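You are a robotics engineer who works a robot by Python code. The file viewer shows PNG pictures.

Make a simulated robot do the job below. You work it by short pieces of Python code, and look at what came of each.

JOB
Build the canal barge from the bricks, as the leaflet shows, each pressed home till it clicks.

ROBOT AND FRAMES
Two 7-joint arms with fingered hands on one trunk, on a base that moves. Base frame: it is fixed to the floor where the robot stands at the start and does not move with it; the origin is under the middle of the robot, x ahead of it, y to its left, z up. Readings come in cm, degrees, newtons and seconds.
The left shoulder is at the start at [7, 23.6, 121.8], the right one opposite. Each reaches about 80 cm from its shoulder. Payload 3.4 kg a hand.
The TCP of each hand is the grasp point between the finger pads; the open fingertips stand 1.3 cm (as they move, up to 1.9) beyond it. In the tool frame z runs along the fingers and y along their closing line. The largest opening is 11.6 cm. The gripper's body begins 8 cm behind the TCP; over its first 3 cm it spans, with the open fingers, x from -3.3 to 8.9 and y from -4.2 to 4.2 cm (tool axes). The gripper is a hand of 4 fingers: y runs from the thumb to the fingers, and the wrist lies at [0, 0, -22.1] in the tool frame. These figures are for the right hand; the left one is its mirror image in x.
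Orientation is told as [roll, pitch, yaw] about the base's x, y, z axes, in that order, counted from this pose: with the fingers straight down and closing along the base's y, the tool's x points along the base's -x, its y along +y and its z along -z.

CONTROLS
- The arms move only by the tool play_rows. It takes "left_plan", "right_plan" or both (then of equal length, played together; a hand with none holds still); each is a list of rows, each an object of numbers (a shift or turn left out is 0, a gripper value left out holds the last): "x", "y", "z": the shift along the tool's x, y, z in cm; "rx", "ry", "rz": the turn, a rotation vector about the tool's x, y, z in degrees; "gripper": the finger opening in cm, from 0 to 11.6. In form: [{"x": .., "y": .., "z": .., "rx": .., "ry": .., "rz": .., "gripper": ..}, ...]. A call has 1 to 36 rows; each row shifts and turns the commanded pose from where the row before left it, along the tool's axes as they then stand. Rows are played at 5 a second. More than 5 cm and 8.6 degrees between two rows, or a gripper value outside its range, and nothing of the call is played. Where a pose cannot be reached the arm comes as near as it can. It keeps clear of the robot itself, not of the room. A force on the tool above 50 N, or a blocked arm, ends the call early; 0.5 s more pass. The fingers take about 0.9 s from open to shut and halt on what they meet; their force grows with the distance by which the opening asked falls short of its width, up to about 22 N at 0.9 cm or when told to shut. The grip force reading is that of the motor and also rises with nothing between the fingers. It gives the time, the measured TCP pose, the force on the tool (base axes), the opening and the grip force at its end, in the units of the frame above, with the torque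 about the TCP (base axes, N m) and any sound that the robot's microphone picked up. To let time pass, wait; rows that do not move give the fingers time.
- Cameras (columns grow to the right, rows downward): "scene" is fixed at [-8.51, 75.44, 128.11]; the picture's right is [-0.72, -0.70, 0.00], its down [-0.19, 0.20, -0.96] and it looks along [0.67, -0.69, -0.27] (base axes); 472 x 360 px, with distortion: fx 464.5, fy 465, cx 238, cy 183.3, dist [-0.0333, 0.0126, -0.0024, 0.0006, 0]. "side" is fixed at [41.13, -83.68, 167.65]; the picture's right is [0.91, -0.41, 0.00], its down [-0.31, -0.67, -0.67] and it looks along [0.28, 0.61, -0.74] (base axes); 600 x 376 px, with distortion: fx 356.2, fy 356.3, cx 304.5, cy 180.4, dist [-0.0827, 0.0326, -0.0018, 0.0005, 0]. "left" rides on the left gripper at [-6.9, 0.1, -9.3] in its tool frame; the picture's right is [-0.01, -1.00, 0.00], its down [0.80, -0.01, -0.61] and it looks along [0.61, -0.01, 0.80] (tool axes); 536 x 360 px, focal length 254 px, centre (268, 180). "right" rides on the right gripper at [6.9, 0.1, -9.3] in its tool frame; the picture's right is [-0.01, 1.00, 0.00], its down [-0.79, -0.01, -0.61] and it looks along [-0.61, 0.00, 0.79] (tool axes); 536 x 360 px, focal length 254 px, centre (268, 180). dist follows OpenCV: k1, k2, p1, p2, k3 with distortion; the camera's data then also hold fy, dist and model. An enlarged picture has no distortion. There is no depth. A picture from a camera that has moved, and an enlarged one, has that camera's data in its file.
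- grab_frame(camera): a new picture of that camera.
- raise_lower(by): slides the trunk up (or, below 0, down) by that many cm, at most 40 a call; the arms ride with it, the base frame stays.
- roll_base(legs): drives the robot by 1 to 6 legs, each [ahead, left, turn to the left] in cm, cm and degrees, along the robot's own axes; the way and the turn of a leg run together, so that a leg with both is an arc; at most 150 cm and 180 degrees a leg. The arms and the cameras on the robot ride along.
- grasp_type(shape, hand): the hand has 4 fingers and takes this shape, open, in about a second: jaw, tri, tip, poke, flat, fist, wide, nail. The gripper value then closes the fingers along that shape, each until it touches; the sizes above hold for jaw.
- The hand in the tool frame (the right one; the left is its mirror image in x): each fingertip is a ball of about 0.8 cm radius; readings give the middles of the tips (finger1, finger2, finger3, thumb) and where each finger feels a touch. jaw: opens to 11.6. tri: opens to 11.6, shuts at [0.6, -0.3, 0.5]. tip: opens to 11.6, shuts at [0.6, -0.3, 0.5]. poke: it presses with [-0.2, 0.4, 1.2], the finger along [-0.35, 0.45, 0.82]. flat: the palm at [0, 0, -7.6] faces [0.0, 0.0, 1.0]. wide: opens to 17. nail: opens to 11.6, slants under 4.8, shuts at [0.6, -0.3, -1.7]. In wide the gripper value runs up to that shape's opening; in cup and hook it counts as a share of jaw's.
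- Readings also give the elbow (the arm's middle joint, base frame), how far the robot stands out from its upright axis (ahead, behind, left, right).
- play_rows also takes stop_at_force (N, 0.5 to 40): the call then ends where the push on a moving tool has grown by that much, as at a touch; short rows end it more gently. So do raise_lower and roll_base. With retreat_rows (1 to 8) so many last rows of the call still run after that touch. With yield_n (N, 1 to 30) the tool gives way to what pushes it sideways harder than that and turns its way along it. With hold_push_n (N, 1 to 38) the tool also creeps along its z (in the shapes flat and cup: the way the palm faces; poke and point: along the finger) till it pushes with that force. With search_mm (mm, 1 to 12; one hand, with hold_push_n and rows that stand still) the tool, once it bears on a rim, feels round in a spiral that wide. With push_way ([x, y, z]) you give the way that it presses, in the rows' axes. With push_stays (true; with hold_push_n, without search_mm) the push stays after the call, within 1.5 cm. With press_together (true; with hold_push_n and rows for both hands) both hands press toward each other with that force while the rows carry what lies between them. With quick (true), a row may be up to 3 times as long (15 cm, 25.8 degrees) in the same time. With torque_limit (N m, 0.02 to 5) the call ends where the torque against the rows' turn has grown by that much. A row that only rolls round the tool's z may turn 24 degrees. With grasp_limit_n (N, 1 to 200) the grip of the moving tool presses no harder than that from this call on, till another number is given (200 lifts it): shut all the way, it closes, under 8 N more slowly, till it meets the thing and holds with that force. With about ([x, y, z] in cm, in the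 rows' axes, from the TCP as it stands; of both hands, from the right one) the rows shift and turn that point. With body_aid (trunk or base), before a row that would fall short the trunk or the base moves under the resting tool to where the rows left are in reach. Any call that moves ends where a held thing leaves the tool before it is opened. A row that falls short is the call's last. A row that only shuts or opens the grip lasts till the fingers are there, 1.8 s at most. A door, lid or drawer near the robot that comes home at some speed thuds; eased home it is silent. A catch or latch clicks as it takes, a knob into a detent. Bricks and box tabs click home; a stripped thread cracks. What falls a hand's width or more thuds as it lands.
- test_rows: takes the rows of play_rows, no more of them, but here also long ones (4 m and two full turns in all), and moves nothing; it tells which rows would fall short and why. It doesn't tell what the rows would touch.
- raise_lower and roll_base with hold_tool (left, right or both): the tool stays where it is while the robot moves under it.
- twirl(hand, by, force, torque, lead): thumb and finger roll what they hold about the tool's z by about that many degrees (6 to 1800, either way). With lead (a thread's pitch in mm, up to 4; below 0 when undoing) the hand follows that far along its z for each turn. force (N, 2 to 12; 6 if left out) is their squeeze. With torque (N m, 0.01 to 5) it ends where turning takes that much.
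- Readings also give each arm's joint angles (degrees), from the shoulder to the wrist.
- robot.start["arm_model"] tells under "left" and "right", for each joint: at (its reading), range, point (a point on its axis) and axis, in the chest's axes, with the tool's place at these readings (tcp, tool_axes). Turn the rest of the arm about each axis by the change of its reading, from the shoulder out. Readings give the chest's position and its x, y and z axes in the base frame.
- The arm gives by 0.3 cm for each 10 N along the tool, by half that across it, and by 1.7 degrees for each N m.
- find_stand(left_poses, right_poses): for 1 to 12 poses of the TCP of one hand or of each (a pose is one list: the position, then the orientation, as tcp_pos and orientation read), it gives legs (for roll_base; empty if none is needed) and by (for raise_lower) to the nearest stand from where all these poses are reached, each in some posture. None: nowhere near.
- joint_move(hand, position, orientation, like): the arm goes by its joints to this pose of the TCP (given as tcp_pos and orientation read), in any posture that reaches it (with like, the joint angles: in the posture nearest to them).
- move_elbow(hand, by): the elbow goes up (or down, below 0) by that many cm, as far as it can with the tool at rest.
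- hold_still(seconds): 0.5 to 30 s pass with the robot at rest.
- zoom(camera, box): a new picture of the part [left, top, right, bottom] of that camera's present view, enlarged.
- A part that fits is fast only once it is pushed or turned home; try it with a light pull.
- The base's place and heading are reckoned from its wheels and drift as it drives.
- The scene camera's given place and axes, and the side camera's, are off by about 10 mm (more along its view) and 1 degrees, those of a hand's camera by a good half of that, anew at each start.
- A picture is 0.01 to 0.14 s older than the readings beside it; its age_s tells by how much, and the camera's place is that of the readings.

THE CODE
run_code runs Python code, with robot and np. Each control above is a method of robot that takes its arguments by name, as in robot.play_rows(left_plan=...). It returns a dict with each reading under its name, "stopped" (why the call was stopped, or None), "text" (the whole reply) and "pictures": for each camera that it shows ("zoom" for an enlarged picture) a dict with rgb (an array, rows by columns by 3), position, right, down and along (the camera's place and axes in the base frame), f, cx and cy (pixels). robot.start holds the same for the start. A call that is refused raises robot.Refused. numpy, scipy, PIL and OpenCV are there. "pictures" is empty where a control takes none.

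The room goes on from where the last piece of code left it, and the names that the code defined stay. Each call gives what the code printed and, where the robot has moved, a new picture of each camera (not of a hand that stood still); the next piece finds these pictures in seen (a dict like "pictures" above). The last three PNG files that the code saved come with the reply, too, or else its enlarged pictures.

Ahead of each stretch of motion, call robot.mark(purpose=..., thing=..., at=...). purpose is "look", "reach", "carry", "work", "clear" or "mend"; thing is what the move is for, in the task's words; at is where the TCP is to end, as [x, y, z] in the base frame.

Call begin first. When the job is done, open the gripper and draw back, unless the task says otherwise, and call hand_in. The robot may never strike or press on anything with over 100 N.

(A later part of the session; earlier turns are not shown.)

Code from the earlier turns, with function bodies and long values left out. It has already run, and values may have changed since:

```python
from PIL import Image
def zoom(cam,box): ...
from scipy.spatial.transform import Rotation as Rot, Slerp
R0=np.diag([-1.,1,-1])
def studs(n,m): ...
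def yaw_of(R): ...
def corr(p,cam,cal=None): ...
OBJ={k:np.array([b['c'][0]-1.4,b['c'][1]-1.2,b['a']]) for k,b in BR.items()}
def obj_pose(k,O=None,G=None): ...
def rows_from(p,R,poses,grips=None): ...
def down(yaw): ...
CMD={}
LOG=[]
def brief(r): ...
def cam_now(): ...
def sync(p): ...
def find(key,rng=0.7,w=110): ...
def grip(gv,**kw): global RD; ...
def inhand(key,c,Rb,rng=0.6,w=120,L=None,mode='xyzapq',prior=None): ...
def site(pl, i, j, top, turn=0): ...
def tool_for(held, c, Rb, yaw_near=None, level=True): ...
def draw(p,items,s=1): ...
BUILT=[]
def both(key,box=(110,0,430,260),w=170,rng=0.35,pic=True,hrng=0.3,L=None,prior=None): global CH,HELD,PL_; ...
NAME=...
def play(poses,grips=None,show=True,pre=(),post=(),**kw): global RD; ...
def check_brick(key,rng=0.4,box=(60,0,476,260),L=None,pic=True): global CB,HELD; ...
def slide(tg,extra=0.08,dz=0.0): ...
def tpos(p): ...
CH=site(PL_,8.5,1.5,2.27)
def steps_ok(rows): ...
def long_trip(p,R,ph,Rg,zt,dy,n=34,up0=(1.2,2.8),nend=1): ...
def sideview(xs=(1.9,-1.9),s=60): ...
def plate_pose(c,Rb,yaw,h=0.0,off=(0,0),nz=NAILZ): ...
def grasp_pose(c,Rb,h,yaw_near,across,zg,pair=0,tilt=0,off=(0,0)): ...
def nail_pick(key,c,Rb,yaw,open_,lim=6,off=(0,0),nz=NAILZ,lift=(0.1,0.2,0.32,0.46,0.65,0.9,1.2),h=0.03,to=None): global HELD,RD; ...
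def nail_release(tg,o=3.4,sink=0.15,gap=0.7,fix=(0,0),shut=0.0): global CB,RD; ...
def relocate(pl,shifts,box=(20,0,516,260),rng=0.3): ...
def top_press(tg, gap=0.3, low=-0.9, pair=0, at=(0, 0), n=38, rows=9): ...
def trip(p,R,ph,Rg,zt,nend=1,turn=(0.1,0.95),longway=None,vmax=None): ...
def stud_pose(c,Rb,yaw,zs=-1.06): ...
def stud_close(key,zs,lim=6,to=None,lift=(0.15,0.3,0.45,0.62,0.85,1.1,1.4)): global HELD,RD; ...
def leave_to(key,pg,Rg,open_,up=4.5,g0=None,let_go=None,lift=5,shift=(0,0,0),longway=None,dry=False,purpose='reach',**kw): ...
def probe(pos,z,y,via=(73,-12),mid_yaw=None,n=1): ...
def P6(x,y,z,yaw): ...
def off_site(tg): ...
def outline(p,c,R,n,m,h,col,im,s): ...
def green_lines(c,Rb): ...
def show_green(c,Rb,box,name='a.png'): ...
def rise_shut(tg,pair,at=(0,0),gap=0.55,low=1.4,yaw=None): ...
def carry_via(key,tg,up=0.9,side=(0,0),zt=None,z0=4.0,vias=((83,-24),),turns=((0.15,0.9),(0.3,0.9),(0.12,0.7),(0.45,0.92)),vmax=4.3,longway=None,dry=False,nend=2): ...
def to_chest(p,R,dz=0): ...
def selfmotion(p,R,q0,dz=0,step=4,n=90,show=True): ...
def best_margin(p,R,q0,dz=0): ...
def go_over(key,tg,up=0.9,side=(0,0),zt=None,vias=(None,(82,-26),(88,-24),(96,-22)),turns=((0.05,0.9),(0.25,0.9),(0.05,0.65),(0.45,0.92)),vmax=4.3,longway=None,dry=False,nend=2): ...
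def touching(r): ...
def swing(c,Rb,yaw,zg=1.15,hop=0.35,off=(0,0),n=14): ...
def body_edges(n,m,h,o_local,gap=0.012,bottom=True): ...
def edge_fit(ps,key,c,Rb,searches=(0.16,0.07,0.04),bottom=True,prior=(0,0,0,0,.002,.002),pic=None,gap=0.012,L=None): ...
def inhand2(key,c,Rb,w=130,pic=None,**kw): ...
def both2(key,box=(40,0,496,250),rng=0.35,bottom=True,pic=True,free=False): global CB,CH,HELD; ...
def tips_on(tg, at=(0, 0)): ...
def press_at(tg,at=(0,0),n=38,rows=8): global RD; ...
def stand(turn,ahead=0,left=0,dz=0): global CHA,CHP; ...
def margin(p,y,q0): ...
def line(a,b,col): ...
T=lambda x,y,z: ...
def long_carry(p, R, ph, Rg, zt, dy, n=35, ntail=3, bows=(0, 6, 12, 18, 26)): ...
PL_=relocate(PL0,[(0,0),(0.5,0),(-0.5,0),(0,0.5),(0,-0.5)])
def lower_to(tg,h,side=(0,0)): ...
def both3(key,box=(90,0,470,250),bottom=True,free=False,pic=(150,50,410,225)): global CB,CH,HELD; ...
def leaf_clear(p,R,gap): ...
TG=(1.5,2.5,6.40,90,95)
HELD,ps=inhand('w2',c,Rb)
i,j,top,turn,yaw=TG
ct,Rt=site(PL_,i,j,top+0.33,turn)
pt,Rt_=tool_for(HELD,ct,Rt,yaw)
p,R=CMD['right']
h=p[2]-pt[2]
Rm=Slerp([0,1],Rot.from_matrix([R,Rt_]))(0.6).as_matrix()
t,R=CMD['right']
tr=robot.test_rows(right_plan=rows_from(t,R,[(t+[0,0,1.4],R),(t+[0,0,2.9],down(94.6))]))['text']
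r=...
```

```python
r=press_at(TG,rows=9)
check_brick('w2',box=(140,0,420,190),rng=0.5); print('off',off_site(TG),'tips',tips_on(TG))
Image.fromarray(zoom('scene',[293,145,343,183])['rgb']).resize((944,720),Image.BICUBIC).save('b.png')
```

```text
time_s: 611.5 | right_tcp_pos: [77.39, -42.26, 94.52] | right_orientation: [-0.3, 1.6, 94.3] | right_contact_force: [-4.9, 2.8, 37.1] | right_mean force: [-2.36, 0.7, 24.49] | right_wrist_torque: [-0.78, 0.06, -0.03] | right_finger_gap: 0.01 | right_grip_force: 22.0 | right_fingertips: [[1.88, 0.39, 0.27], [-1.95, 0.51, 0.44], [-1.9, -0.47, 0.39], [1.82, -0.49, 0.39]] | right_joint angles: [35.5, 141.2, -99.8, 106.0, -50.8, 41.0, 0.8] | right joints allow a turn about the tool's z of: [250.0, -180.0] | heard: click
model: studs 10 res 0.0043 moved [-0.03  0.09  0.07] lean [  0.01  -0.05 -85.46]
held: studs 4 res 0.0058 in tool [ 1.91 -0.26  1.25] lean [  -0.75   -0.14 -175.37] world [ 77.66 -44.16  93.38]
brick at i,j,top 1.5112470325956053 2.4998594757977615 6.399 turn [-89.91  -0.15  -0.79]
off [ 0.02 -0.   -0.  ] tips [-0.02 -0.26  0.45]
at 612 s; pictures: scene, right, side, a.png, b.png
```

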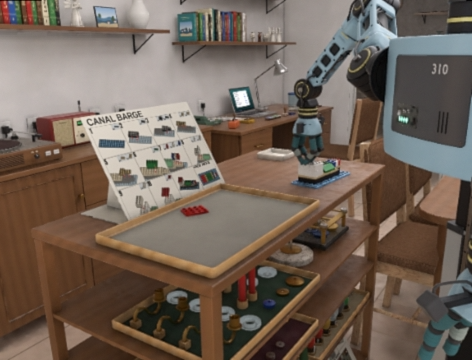

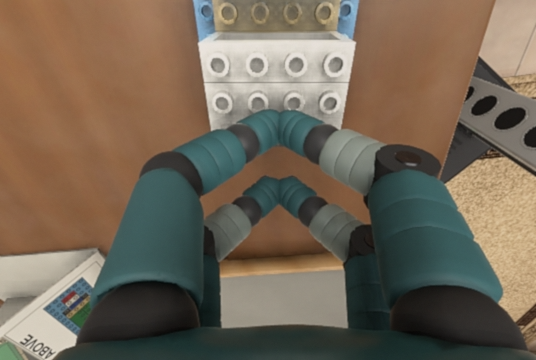

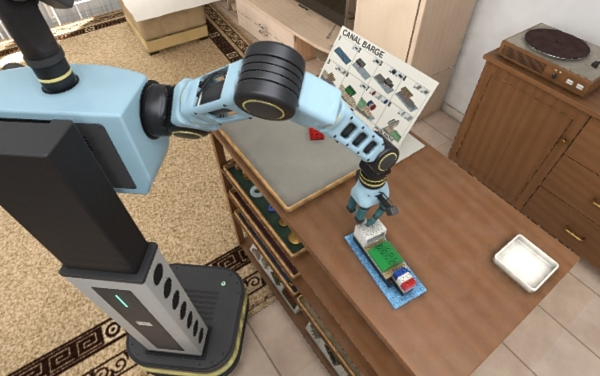

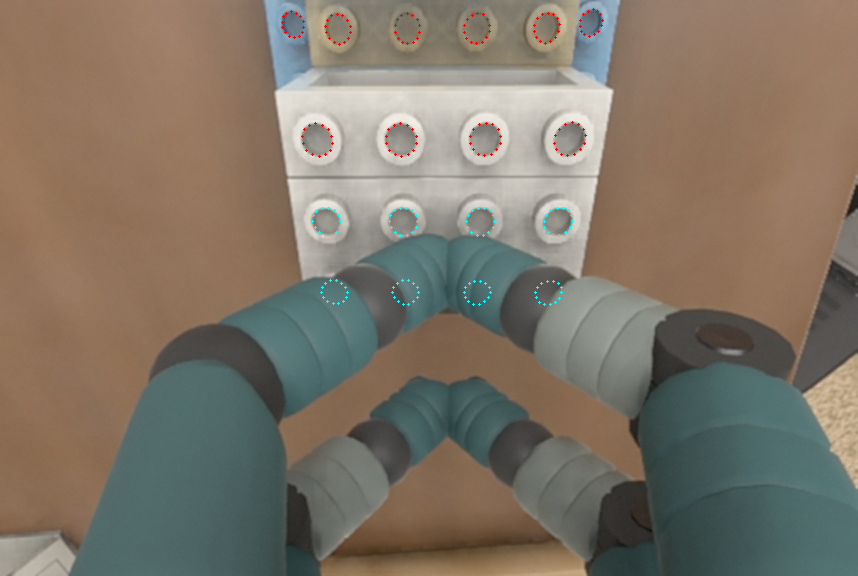

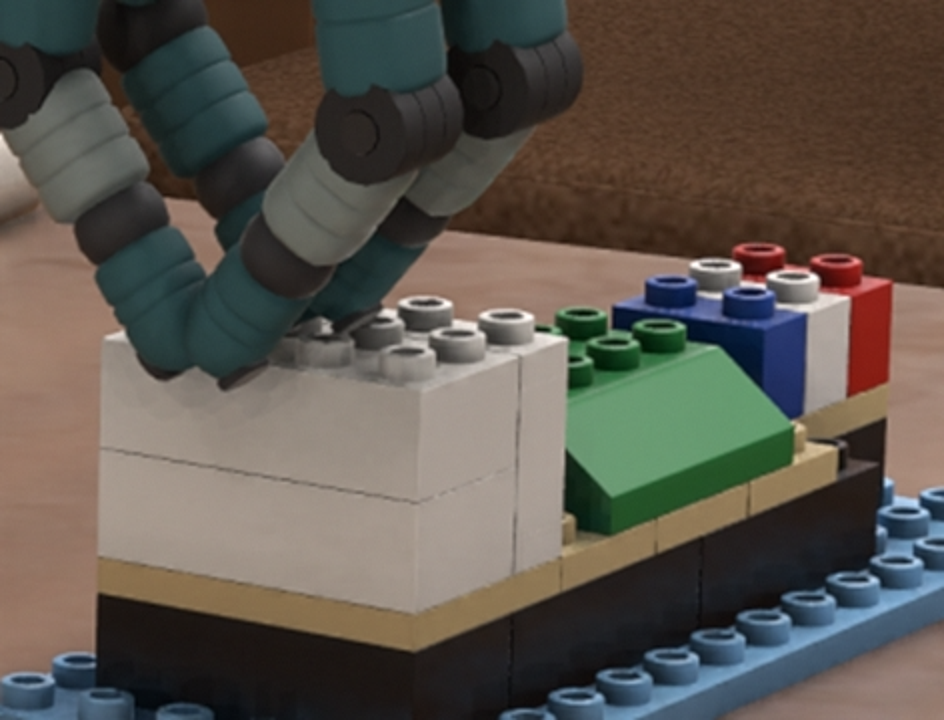

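```python
BUILT.append(dict(key='w2',i=(1,2),j=(1,4),top=6.40)); OBJ.pop('w2')
import linecache
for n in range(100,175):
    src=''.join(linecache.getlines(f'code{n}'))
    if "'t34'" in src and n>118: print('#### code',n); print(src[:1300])
Image.fromarray(seen['side']['rgb']).save('a.png')
```

```text
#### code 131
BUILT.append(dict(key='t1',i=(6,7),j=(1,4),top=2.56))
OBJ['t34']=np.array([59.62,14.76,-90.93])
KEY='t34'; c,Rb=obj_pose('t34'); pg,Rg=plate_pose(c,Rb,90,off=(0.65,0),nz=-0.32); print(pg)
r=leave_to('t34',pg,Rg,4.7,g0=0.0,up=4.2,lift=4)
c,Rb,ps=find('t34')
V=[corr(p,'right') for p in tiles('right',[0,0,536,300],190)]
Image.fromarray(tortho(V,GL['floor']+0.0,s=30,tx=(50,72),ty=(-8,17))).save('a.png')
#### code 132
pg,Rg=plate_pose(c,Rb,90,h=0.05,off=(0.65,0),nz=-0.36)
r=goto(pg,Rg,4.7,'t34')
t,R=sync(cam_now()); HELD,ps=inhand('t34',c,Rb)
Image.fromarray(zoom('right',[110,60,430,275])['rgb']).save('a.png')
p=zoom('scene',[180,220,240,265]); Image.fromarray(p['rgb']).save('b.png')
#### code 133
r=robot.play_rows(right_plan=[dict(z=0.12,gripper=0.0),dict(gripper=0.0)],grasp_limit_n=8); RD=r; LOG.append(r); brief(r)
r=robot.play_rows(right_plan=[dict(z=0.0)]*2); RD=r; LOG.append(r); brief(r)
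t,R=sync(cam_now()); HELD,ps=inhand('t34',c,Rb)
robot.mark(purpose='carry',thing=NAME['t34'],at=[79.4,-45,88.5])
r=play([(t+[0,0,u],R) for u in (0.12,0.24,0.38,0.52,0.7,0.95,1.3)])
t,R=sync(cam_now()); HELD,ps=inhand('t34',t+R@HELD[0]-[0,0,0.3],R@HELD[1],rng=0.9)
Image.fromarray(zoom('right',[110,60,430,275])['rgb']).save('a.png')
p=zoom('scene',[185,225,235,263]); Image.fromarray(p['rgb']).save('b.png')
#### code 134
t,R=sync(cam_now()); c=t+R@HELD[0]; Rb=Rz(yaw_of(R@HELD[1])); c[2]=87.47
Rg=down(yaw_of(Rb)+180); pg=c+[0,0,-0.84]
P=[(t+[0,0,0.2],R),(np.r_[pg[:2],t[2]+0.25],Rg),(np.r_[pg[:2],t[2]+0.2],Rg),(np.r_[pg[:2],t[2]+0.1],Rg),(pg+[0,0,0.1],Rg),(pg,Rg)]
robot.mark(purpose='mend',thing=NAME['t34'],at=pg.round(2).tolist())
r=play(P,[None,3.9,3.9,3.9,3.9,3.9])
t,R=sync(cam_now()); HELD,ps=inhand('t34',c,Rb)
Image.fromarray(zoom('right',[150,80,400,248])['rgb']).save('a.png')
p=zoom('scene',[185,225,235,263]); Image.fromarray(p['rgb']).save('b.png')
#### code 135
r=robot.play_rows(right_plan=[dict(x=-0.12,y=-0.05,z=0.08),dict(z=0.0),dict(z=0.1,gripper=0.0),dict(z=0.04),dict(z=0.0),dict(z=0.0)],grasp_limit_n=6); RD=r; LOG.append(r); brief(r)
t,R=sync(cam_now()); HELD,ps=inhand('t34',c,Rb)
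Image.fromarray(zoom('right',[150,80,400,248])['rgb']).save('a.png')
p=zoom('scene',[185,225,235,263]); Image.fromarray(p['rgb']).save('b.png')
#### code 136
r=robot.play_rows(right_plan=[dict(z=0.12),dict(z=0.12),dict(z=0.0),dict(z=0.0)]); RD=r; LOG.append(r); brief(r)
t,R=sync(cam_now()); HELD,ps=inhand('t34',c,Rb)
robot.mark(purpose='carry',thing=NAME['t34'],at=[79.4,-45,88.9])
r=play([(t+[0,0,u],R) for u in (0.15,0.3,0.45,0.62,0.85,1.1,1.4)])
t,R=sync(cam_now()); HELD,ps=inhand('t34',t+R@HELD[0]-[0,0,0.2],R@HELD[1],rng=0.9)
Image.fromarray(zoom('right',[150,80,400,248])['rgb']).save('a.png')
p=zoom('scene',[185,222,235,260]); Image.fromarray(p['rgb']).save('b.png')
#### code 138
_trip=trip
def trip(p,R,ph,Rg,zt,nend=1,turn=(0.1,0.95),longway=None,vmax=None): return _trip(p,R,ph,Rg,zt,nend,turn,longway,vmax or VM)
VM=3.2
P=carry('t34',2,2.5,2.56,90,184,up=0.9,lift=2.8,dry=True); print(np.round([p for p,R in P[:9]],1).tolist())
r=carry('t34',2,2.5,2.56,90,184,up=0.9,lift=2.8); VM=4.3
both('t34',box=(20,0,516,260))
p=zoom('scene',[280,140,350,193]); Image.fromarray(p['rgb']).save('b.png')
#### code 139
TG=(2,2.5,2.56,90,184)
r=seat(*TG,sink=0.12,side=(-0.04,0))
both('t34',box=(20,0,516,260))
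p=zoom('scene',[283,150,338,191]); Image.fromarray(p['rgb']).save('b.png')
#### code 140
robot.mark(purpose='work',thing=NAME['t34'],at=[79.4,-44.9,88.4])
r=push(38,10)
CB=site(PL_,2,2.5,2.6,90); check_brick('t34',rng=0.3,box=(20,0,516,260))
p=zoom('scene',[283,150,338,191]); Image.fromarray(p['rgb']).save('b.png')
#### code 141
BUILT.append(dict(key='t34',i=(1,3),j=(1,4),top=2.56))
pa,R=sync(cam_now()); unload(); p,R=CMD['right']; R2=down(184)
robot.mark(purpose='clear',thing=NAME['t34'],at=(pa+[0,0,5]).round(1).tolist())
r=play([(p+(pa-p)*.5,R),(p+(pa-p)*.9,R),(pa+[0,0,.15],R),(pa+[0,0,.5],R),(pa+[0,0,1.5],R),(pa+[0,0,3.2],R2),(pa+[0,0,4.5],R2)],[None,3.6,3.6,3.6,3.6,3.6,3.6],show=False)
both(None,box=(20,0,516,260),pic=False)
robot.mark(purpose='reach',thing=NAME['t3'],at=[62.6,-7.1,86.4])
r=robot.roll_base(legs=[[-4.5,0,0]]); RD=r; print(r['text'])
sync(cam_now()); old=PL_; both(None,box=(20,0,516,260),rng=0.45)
at 612 s; pictures: a.png
```

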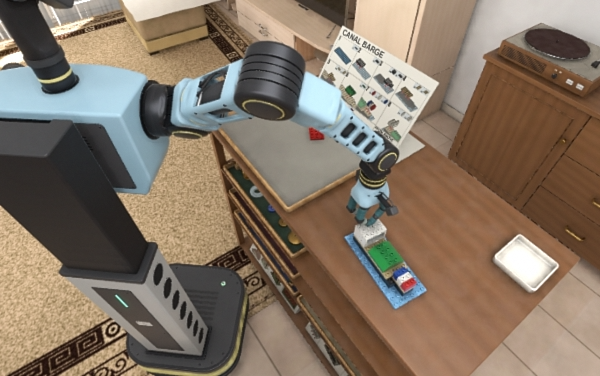

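```python
for r in LOG:
    if 278<r['time_s']<327: print(r['time_s'],r['right_tcp_pos'],'F',r['right_contact_force'],'gap',r['right_finger_gap'],'grip',r['right_grip_force'],'tips',r['right_fingertips'],'touch',r.get('right_touch'),r.get('heard'),r['stopped'])
Image.fromarray(seen['side']['rgb']).save('a.png')
```

```text
279.4 [59.46, 14.15, 90.95] F [0.3, -0.1, -0.3] gap 4.77 grip 0.0 tips [[1.84, 2.87, -1.4], [-1.95, 2.73, -1.3], [-1.83, -2.81, -1.39], [1.9, -2.85, -1.26]] touch None None None
281.4 [59.69, 13.93, 86.23] F [-0.1, 0.1, 5.0] gap 4.77 grip 0.1 tips [[1.84, 2.87, -1.4], [-1.91, 2.8, -1.43], [-1.83, -2.81, -1.39], [1.95, -2.76, -1.41]] touch [[1.89, 2.37, -0.94], [-1.92, 2.38, -0.92], [-1.93, -2.35, -0.93], [1.93, -2.34, -0.92]] None None
282.0 [59.56, 13.82, 86.22] F [0.2, -0.2, 5.5] gap 4.44 grip 5.4 tips [[1.83, 2.71, -1.51], [-1.94, 2.74, -1.33], [-1.92, -2.7, -1.38], [1.92, -2.7, -1.45]] touch [[1.8, 2.32, -1.04], [-1.77, 2.31, -1.03], [-1.8, -2.3, -0.97], [1.82, -2.26, -1.0]] None None
282.5 [59.56, 13.82, 86.22] F [0.3, -0.2, 7.0] gap 4.44 grip 5.1 tips [[1.83, 2.71, -1.51], [-1.94, 2.74, -1.33], [-1.92, -2.7, -1.38], [1.92, -2.7, -1.45]] touch [[1.72, 2.26, -1.02], [-1.8, 2.32, -1.01], [-1.82, -2.34, -1.0], [1.75, -2.35, -0.99]] None None
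284.5 [59.58, 13.96, 86.88] F [0.0, -0.6, -0.1] gap 1.64 grip 0.1 tips [[1.93, 1.53, -1.79], [-1.91, 1.6, -1.85], [-1.84, -1.54, -1.77], [1.9, -1.65, -1.73]] touch None None stopped in row 7 (right hand): the held thing left the tool; the commanded pose is now the measured one
286.5 [59.58, 14.48, 86.62] F [0.3, 0.4, -0.2] gap 3.95 grip 0.1 tips [[1.91, 2.66, -1.63], [-1.88, 2.56, -1.58], [-1.89, -2.64, -1.6], [1.77, -2.52, -1.51]] touch None None None
288.1 [59.7, 14.64, 86.53] F [-0.9, -0.2, 2.4] gap 2.79 grip 5.6 tips [[1.9, 2.36, -1.67], [-1.88, 2.31, -1.74], [-1.88, -2.23, -1.73], [1.89, -2.18, -1.72]] touch [[2.3, 2.09, -0.88], [-2.22, 2.07, -0.77], [-2.35, -2.01, -0.92], [2.33, -2.05, -0.9]] None None
289.0 [59.7, 14.64, 86.52] F [-1.0, -1.6, 6.7] gap 2.79 grip 5.9 tips [[1.9, 2.36, -1.67], [-1.88, 2.31, -1.74], [-1.88, -2.23, -1.73], [1.89, -2.18, -1.72]] touch [[2.29, 2.15, -0.95], [-2.25, 2.09, -0.87], [-2.3, -1.99, -0.85], [2.3, -2.04, -0.89]] None None
290.8 [59.7, 14.61, 87.52] F [-0.6, 0.3, -0.4] gap 2.78 grip 6.1 tips [[1.9, 2.36, -1.67], [-1.88, 2.31, -1.74], [-1.88, -2.23, -1.73], [1.89, -2.18, -1.72]] touch [[2.28, 2.04, -0.84], [-2.28, 2.11, -0.84], [-2.26, -1.95, -0.94], [2.24, -1.99, -0.87]] None None
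298.1 [79.28, -44.91, 90.44] F [-0.6, 0.6, -0.2] gap 2.7 grip 4.0 tips [[1.88, 2.22, -1.78], [-1.98, 2.19, -1.82], [-1.85, -2.08, -1.83], [1.89, -2.18, -1.72]] touch [[2.18, 2.05, -0.79], [-2.37, 2.06, -0.9], [-2.29, -1.98, -0.94], [2.23, -2.17, -0.84]] None None
299.7 [79.39, -44.9, 88.97] F [0.5, -0.1, 3.8] gap 2.7 grip 5.8 tips [[1.88, 2.22, -1.78], [-1.98, 2.19, -1.82], [-1.85, -2.08, -1.83], [1.89, -2.18, -1.72]] touch [[2.26, 2.04, -0.76], [-2.28, 1.99, -0.85], [-2.35, -2.01, -0.98], [2.21, -2.01, -0.85]] None None
302.0 [79.43, -44.78, 88.21] F [3.6, -1.1, 37.5] gap 2.98 grip 6.3 tips [[2.0, 2.29, -1.8], [-1.86, 2.32, -1.79], [-1.83, -2.0, -1.9], [1.88, -2.13, -1.89]] touch [[2.25, 2.1, -1.01], [-2.34, 2.15, -0.93], [-2.23, -1.85, -1.16], [2.05, -1.88, -1.11]] click None
303.9 [79.37, -44.92, 92.87] F [0.5, 0.0, 0.1] gap 3.53 grip 0.1 tips [[1.87, 2.49, -1.65], [-1.91, 2.47, -1.74], [-1.92, -2.43, -1.66], [1.91, -2.52, -1.78]] touch None None None
309.5 [62.44, -6.9, 89.19] F [-0.3, 0.1, -0.2] gap 2.58 grip 0.1 tips [[1.92, 2.09, -1.81], [-1.87, 2.19, -1.68], [-1.83, -2.16, -1.75], [1.83, -2.19, -1.73]] touch None None None
310.7 [62.85, -6.91, 86.45] F [0.4, 0.6, 0.9] gap 2.58 grip 0.1 tips [[1.92, 2.09, -1.81], [-1.87, 2.19, -1.68], [-1.83, -2.16, -1.75], [1.83, -2.19, -1.73]] touch None None None
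312.9 [62.8, -7.01, 86.26] F [-0.4, 1.8, 4.0] gap 1.62 grip 5.8 tips [[1.87, 1.63, -1.84], [-1.86, 1.49, -1.9], [-1.94, -1.53, -1.82], [1.91, -1.51, -1.8]] touch [[2.21, 1.24, -1.07], [-2.31, 1.24, -1.0], [-2.31, -1.22, -0.98], [2.18, -1.13, -1.07]] None None
314.8 [62.89, -6.91, 87.5] F [0.0, 0.2, -0.3] gap 1.53 grip 4.2 tips [[1.87, 1.63, -1.84], [-1.86, 1.49, -1.9], [-1.94, -1.53, -1.82], [1.91, -1.51, -1.8]] touch [[2.17, 1.28, -0.93], [-2.33, 1.17, -0.97], [-2.35, -1.19, -0.99], [2.29, -1.21, -0.97]] None None
320.9 [80.04, -55.49, 89.93] F [-0.3, 0.6, -0.2] gap 1.13 grip 6.0 tips [[1.91, 1.58, -1.67], [-1.82, 0.99, -2.03], [-1.91, -1.0, -2.0], [1.95, -1.39, -1.75]] touch [[2.21, 1.29, -0.79], None, None, [2.23, -1.2, -0.92]] None None
322.3 [80.34, -55.19, 88.81] F [0.4, -0.2, 2.8] gap 1.1 grip 6.0 tips [[1.86, 1.51, -1.76], [-1.82, 0.99, -2.03], [-1.91, -1.0, -2.0], [1.99, -1.46, -1.62]] touch [[2.15, 1.33, -0.86], [-2.25, 0.64, -1.04], None, [2.09, -1.32, -0.81]] None None
324.5 [80.32, -55.15, 88.19] F [-1.2, 0.2, 36.7] gap 1.52 grip 5.9 tips [[1.88, 1.73, -2.03], [-1.79, 0.76, -2.36], [-1.91, -0.76, -2.42], [1.91, -1.29, -2.04]] touch [[2.13, 1.35, -1.21], [-2.29, 0.68, -1.45], [-2.3, -0.38, -1.47], [2.11, -1.11, -1.16]] click None
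326.4 [80.5, -55.39, 92.92] F [1.2, 0.2, -0.7] gap 3.45 grip 0.1 tips [[1.87, 2.55, -1.72], [-1.9, 2.51, -1.71], [-1.86, -2.54, -1.74], [1.84, -2.51, -1.76]] touch None None None
at 612 s; pictures: a.png
```

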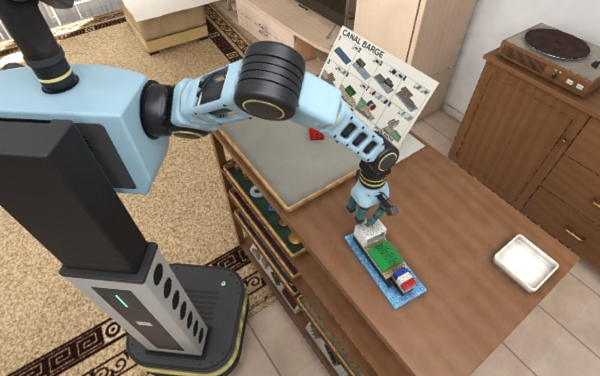

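```python
KEY='r34'; TG=(2,2.5,7.04,90,5)
c,Rb=obj_pose('r34'); TIPZ=-1.72
pg,Rg=stud_pose(c,Rb,71,-0.88); print(pg,yaw_of(Rg@R0.T),leaf_clear(pg+[0,0,4.6],Rg,11.6),leaf_clear(pg+[0,0,2],Rg,6))
P=leave_to('r34',pg,Rg,9.0,up=4.6,g0=0.0,lift=4,dry=True)
for p,R in P[::2]: print(np.round(p,1),round(yaw_of(R@R0.T),1),leaf_clear(p,R,11.6)[0])
assert min(leaf_clear(p,R,11.6)[0] for p,R in P)>1.5
r=leave_to('r34',pg,Rg,9.0,up=4.6,g0=0.0,lift=4)
r=robot.grasp_type(shape='nail',hand='right'); RD=r; LOG.append(r); brief(r)
c,Rb,ps=find('r34')
Image.fromarray(draw(corr(zoom('right',[110,0,450,228]),'right'),[(c,Rb,studs(4,3),(0,255,255))],1.6)).save('a.png')
```

```text
[83.32 -0.62 86.54] 71.22075489292081 (np.float64(2.1), (-2.8, -7.5, 1.3)) (np.float64(3.0), (-2.8, -4.7, 1.3))
turn (0.1, 0.95) bump 0 rows 15
[ 77.3 -42.3  93.6] 94.4 15.6
[ 77.8 -39.3  96. ] 93.6 15.8
[ 78.9 -31.7  96.5] 89.8 13.7
[ 80.  -23.7  96.3] 84.9 11.2
[ 81.1 -15.8  95.7] 80.1 8.5
[82.3 -7.9 94.6] 75.2 5.7
[83.1 -1.9 92.7] 71.8 3.2
[83.3 -0.6 91.1] 71.2 2.1
turn (0.1, 0.95) bump 0 rows 15
time_s: 615.7 | right_tcp_pos: [83.75, -0.51, 91.36] | right_orientation: [0.8, 0.0, 71.3] | right_contact_force: [0.6, -0.3, 0.3] | right_wrist_torque: [-0.02, -0.02, 0.02] | right_finger_gap: 9.11 | right_grip_force: 0.0 | right_fingertips: [[1.87, 5.3, 0.46], [-1.88, 5.26, 0.5], [-1.89, -5.35, 0.51], [1.93, -5.19, 0.56]] | right_joint angles: [-42.3, 128.2, -2.2, 89.2, -49.8, 47.0, 78.0] | right joints allow a turn about the tool's z of: [120.0, -260.0]
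   reading - command [0.43 0.11 0.22] [0.26 0.76 0.08]
time_s: 616.6 | right_tcp_pos: [83.76, -0.52, 91.35] | right_orientation: [0.7, 0.0, 71.3] | right_contact_force: [0.5, 0.3, -0.5] | right_wrist_torque: [0.01, 0.01, -0.01] | right_finger_gap: 11.61 | right_grip_force: 0.1 | right_fingertips: [[1.96, 6.63, 0.56], [-1.9, 6.63, 0.55], [-1.89, -6.59, 0.47], [1.86, -6.58, 0.45]] | right_joint angles: [-42.3, 128.2, -2.2, 89.2, -49.8, 47.0, 77.9]
r34 studs 12 at [83.22 -0.72 87.57] yaw -108.64 vs map [-0.1  -0.1   0.15] 0.14 res 0.0014
at 617 s; pictures: scene, right, side, a.png
```

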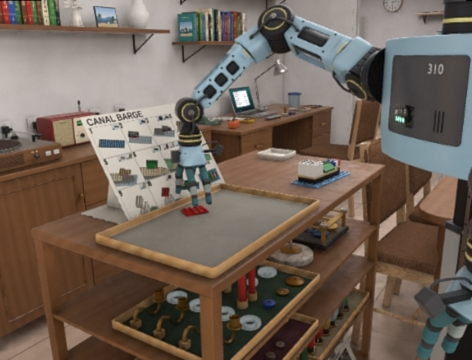

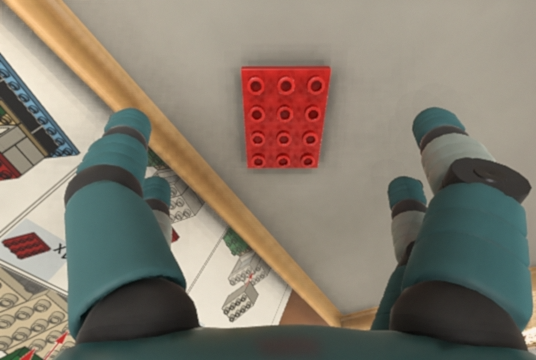

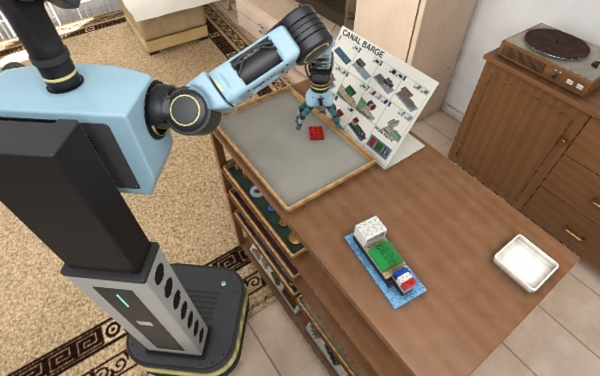

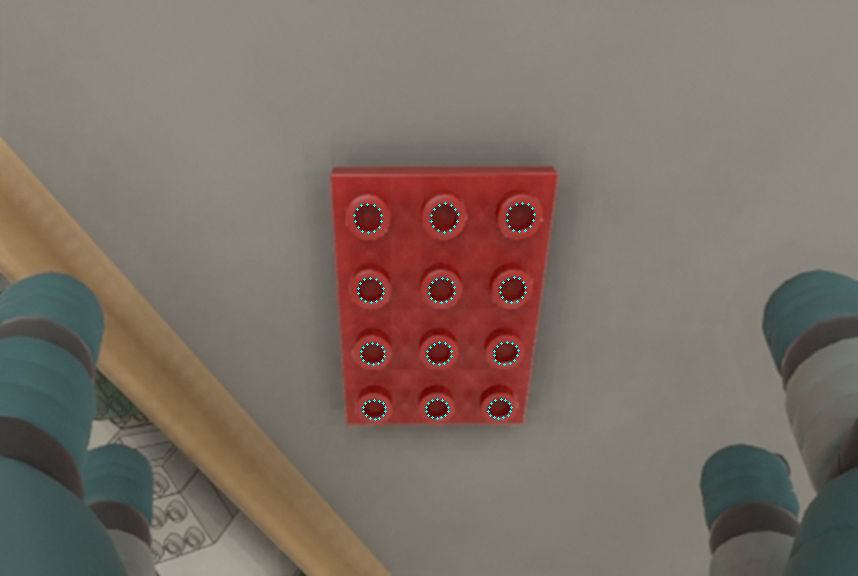

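```python
pg,Rg=stud_pose(c,Rb,71,-0.74); t,R=CMD['right']; h=t[2]-pg[2]
Rm=Slerp([0,1],Rot.from_matrix([R,Rg]))([0.3,0.7]).as_matrix()
P=[(np.r_[t[:2]+.3*(pg-t)[:2],t[2]-0.1],Rm[0]),(np.r_[t[:2]+.7*(pg-t)[:2],t[2]-0.35],Rm[1]),(pg+[0,0,h-0.8],Rg),(pg+[0,0,h-1.5],Rg),(pg+[0,0,2.1],Rg),(pg+[0,0,1.2],Rg),(pg+[0,0,0.5],Rg),(pg+[0,0,0.12],Rg),(pg,Rg)]
robot.mark(purpose='reach',thing=NAME['r34'],at=(pg-[0,0,0.3]).round(2).tolist())
r=play(P,[3.9]*len(P))
t,R=sync(cam_now()); HELD,ps=inhand('r34',c,Rb); print('turn in tool',Rot.from_matrix(HELD[1]@np.diag([1,-1,-1.])).as_euler('ZYX',degrees=True))
Image.fromarray(zoom('right',[150,80,400,248])['rgb']).resize((1072,720),Image.BICUBIC).save('a.png')
Image.fromarray(zoom('scene',[172,188,217,222])['rgb']).resize((944,720),Image.BICUBIC).save('b.png')
```

```text
time_s: 618.8 | right_tcp_pos: [83.18, -0.62, 86.66] | right_orientation: [0.0, -0.3, 71.3] | right_contact_force: [0.0, 0.2, 1.0] | right_wrist_torque: [0.03, -0.01, 0.03] | right_finger_gap: 3.84 | right_grip_force: 0.0 | right_fingertips: [[1.92, 2.62, -1.54], [-1.89, 2.6, -1.67], [-1.93, -2.61, -1.62], [1.93, -2.58, -1.56]] | right_joint angles: [-51.9, 128.6, 0.8, 87.7, -50.6, 40.3, 79.3] | right joints allow a turn about the tool's z of: [120.0, -260.0]
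   reading - command [-0.04  0.1  -0.17] [ 0.28 -0.1  -0.06]
held: studs 12 res 0.0044 in tool [-0.   -0.14 -0.69] lean [   0.05    0.29 -108.61] world [83.25 -0.75 87.49]
turn in tool [-0.1   0.07  0.06]
at 619 s; pictures: scene, right, side, a.png, b.png
```

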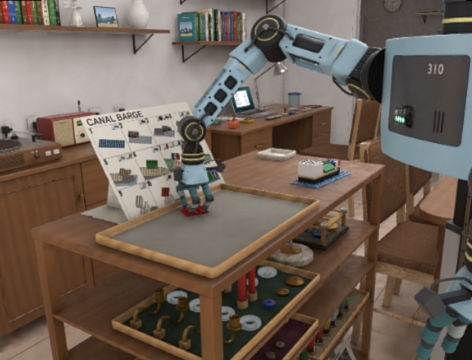

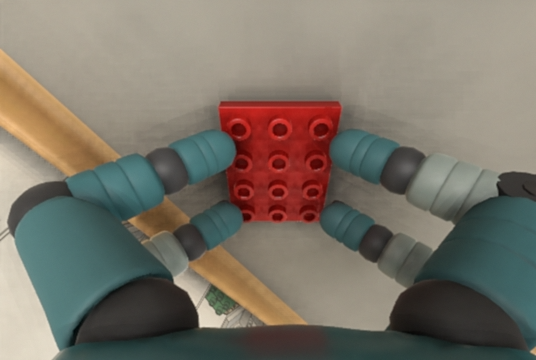

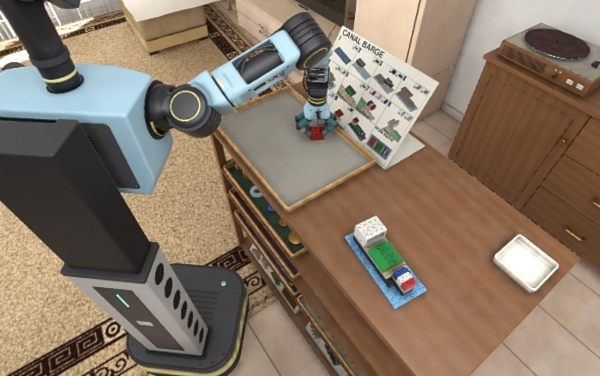

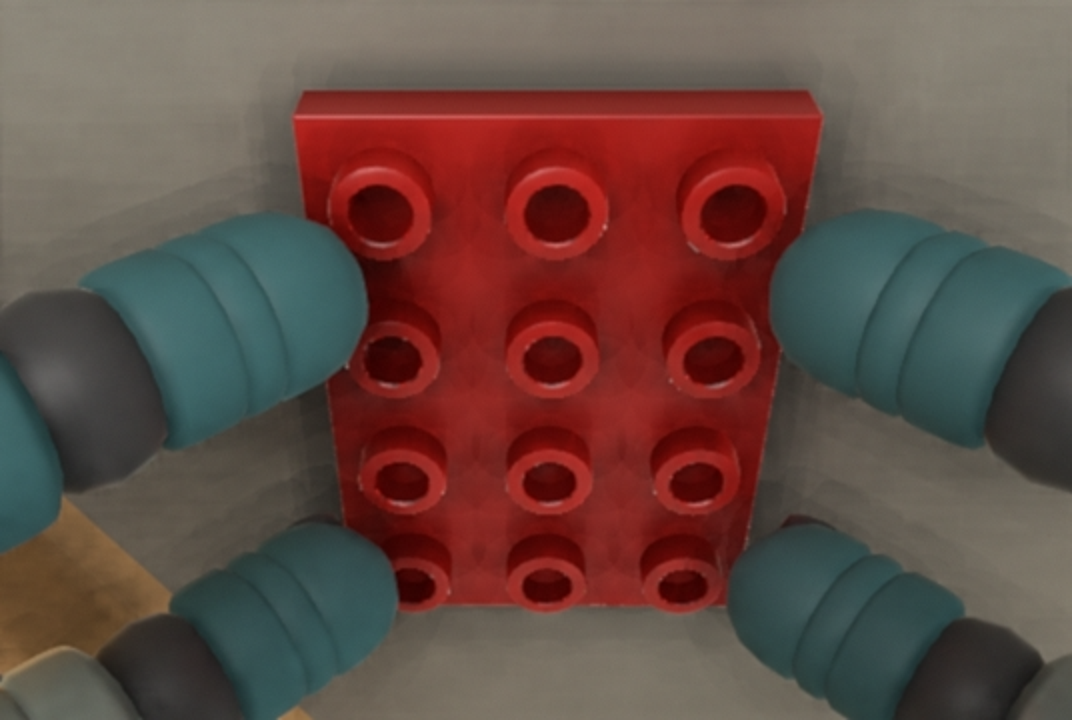

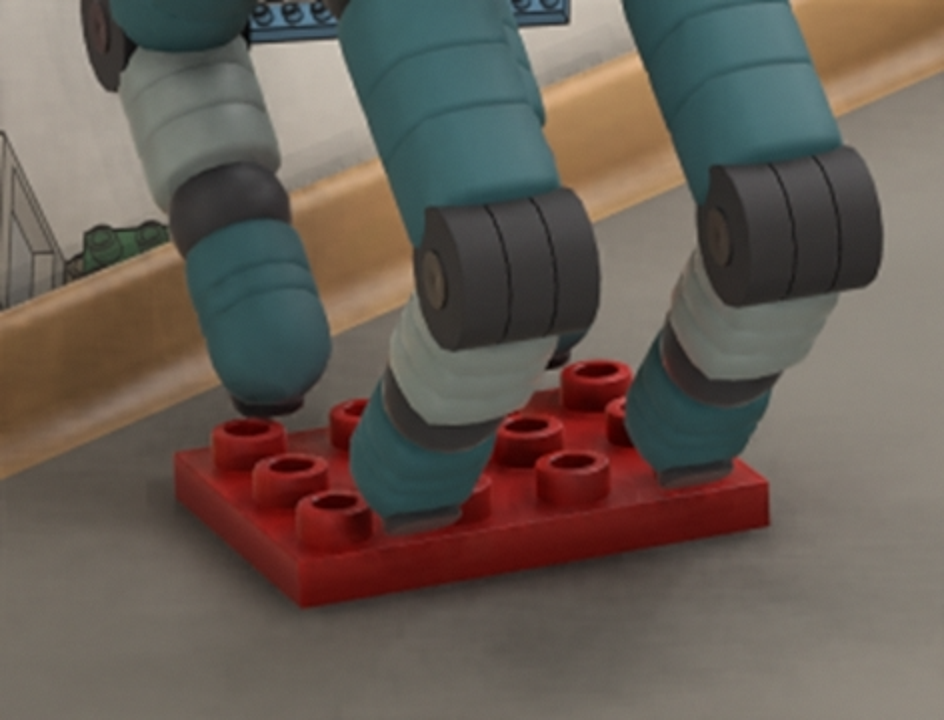

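```python
r=robot.play_rows(right_plan=[dict(y=-0.13,z=0.24),dict(z=0.0),dict(z=0.1,gripper=0.0),dict(z=0.04),dict(z=0.0),dict(z=0.08),dict(z=0.08),dict(z=0.0)],grasp_limit_n=6); RD=r; LOG.append(r); brief(r)
t,R=sync(cam_now()); HELD,ps=inhand('r34',c,Rb); print('turn in tool',Rot.from_matrix(HELD[1]@np.diag([1,-1,-1.])).as_euler('ZYX',degrees=True))
Image.fromarray(zoom('right',[150,80,400,248])['rgb']).resize((1072,720),Image.BICUBIC).save('a.png')
Image.fromarray(zoom('scene',[172,188,217,222])['rgb']).resize((944,720),Image.BICUBIC).save('b.png')
```

```text
time_s: 620.9 | right_tcp_pos: [83.29, -0.8, 86.42] | right_orientation: [0.0, -0.3, 71.3] | right_contact_force: [1.9, -1.6, 6.2] | right_wrist_torque: [-0.05, 0.05, 0.04] | right_finger_gap: 2.84 | right_grip_force: 6.5 | right_fingertips: [[1.83, 2.38, -1.79], [-1.93, 2.11, -1.71], [-1.96, -2.2, -1.72], [2.05, -2.11, -1.82]] | right_touch: [[2.03, 2.1, -1.16], [-2.08, 1.89, -0.79], [-2.28, -1.96, -0.84], [2.2, -1.88, -1.04]] | right_joint angles: [-53.1, 128.4, 1.5, 86.8, -50.3, 40.2, 78.8] | right joints allow a turn about the tool's z of: [120.0, -260.0]
held: studs 10 res 0.0064 in tool [-0.1   0.02 -0.99] lean [  -0.01    0.56 -110.04] world [83.27 -0.61 87.46]
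turn in tool [ 1.3  -0.31  0.1 ]
at 621 s; pictures: scene, right, side, a.png, b.png
```

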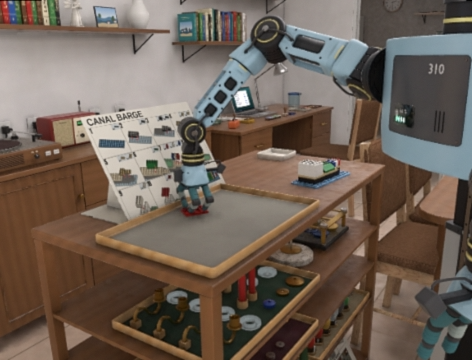

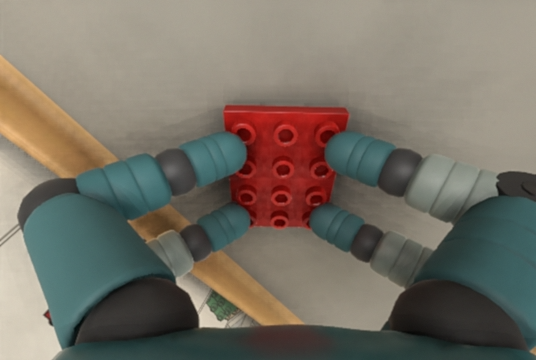

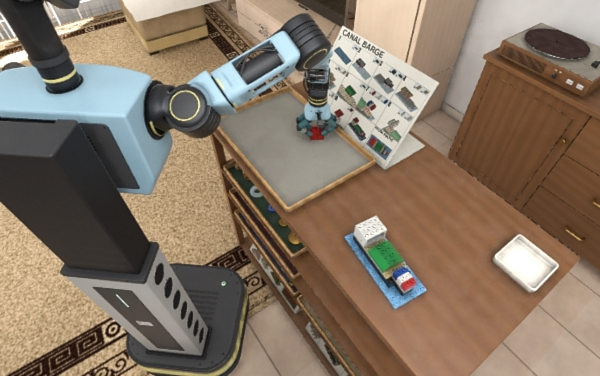

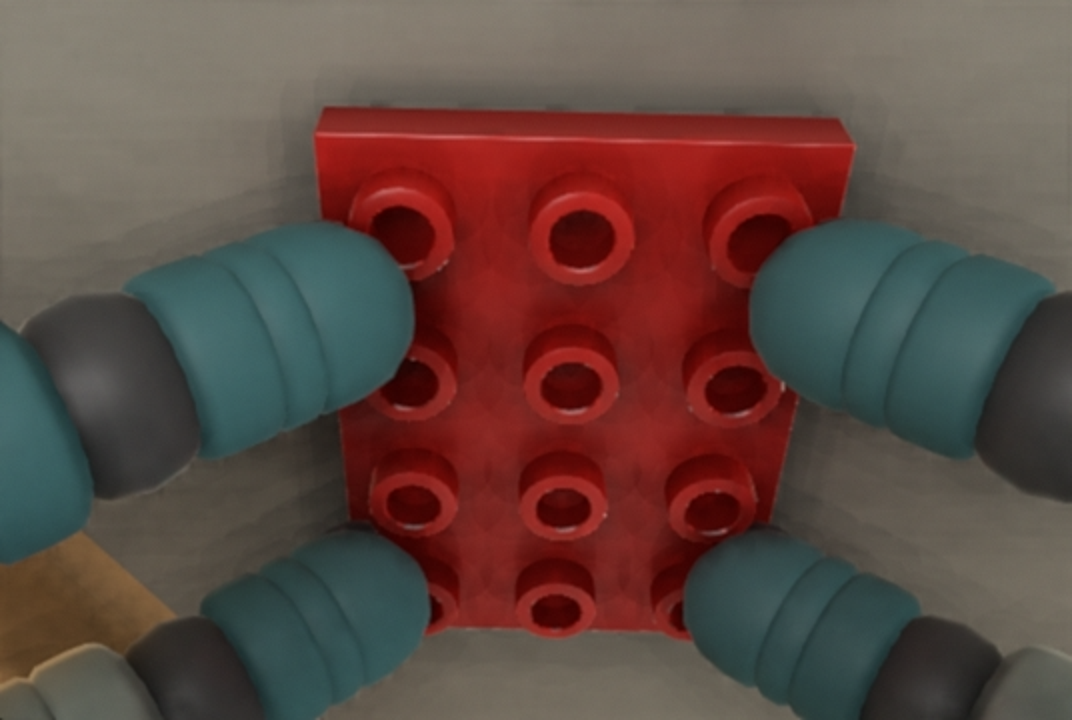

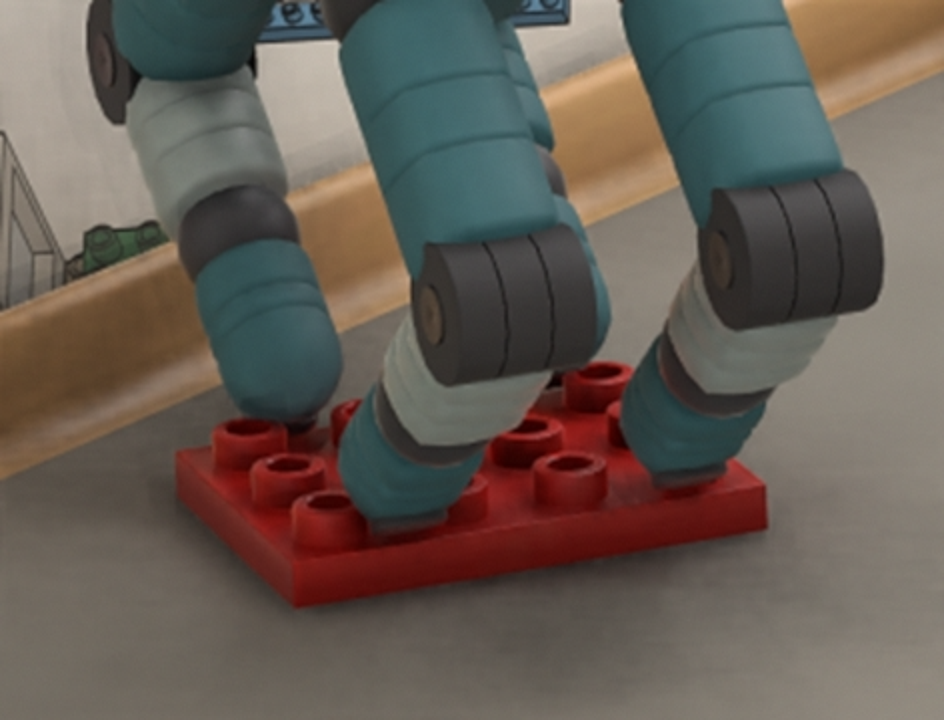

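```python
robot.mark(purpose='carry',thing=NAME['r34'],at=[77.7,-45.0,93.4])
r=play([(t+[0,0,u],R) for u in (0.15,0.3,0.45,0.62,0.85,1.1,1.4)])
t,R=sync(cam_now()); HELD,ps=inhand('r34',t+R@HELD[0]-[0,0,0.2],R@HELD[1],rng=0.9); print('turn in tool',Rot.from_matrix(HELD[1]@np.diag([1,-1,-1.])).as_euler('ZYX',degrees=True))
Image.fromarray(zoom('right',[150,80,400,248])['rgb']).resize((1072,720),Image.BICUBIC).save('a.png')
Image.fromarray(zoom('scene',[172,186,217,220])['rgb']).resize((944,720),Image.BICUBIC).save('b.png')
```

```text
time_s: 622.7 | right_tcp_pos: [83.35, -0.77, 87.58] | right_orientation: [0.1, -0.3, 71.3] | right_contact_force: [0.4, 0.7, -0.8] | right_wrist_torque: [0.05, 0.02, -0.02] | right_finger_gap: 2.83 | right_grip_force: 4.1 | right_fingertips: [[1.9, 2.34, -1.63], [-1.93, 2.11, -1.71], [-1.94, -2.2, -1.73], [2.05, -2.11, -1.82]] | right_touch: [[2.1, 2.09, -0.9], [-2.03, 1.98, -0.74], [-2.36, -1.98, -0.89], [2.17, -1.9, -1.07]] | right_joint angles: [-50.0, 128.4, 0.0, 88.2, -50.6, 41.1, 79.1] | right joints allow a turn about the tool's z of: [120.0, -260.0]
   reading - command [ 0.09 -0.06 -0.28] [ 0.04 -0.03  0.04]
held: studs 10 res 0.0065 in tool [-0.11  0.05 -0.97] lean [   0.87    2.04 -110.05] world [83.2  -0.61 88.52]
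turn in tool [ 1.26 -1.67  0.98]
at 623 s; pictures: scene, right, side, a.png, b.png
```

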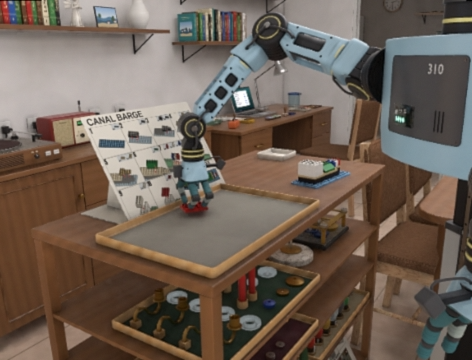

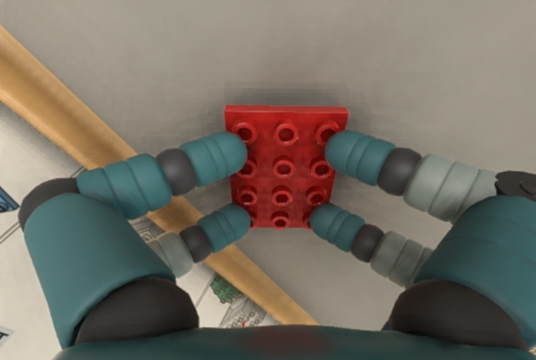

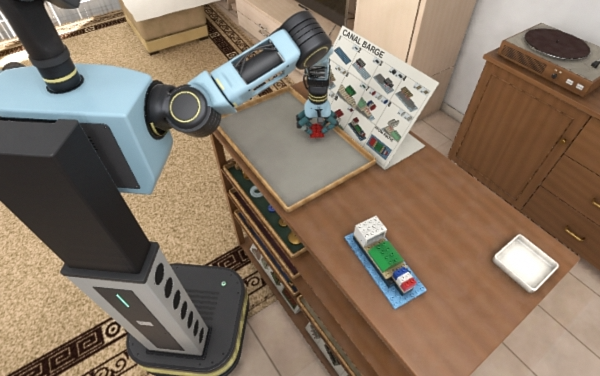

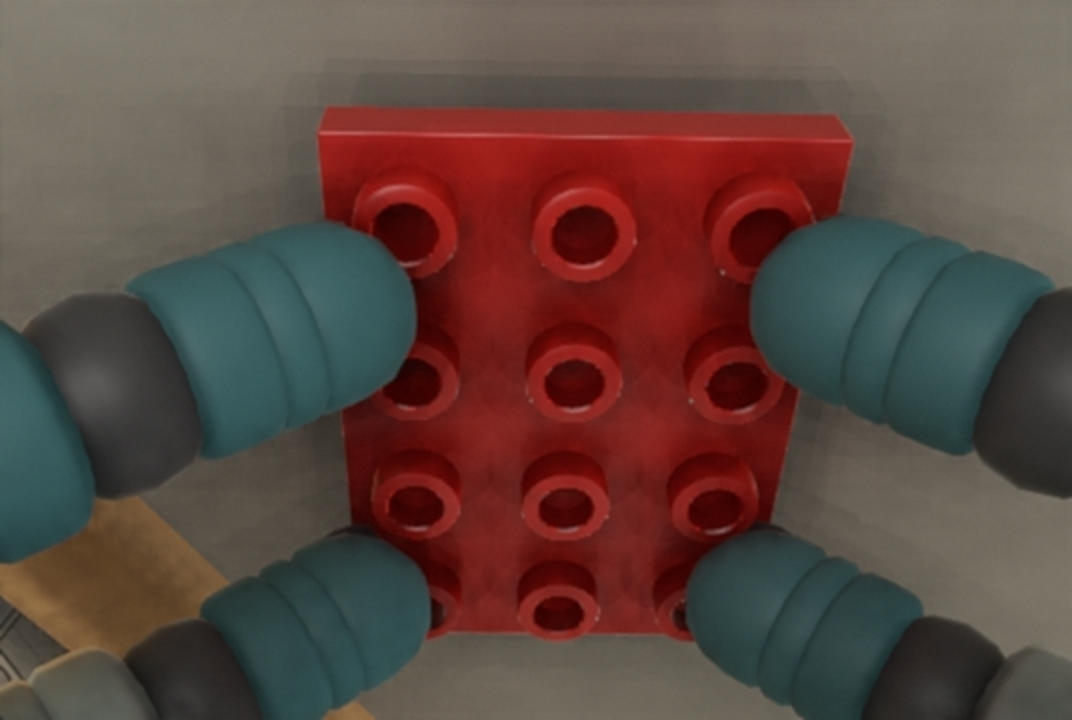

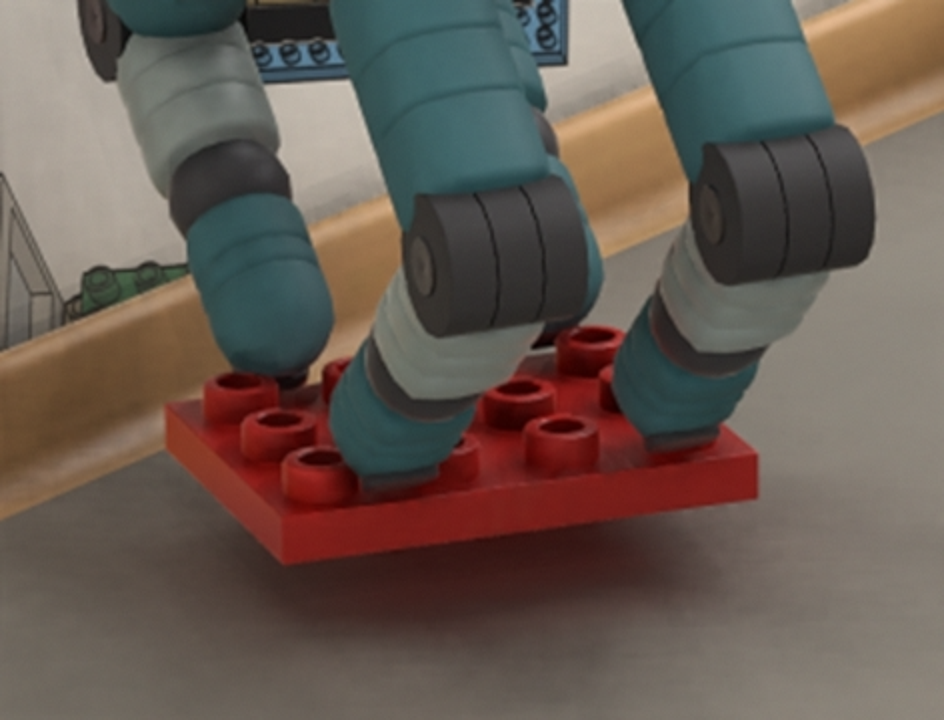

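```python
Image.fromarray(zoom('side',[300,118,334,146])['rgb']).resize((1200,752),Image.BICUBIC).save('a.png')
Image.fromarray(zoom('scene',[186,198,212,216])['rgb']).resize((944,720),Image.BICUBIC).save('b.png')
Image.fromarray(zoom('right',[205,112,295,172])['rgb']).resize((1072,720),Image.BICUBIC).save('c.png')
for nm,k in zip(('f1','f2','f3','th'),range(4)):
    print(nm,'tip',np.round(HELD[1].T@(np.array(RD['right_fingertips'][k])-HELD[0]),2),'touch',np.round(HELD[1].T@(np.array(RD['right_touch'][k])-HELD[0]),2))
```

```text
f1 tip [ 2.04 -2.23  0.76] touch [ 2.25 -1.99  0.03]
f2 tip [-1.8  -2.08  0.72] touch [-1.87 -1.97 -0.25]
f3 tip [-1.9   2.22  0.66] touch [-2.29  1.98 -0.18]
th tip [2.08 2.23 0.87] touch [2.23 2.01 0.13]
at 623 s; pictures: a.png, b.png, c.png
```

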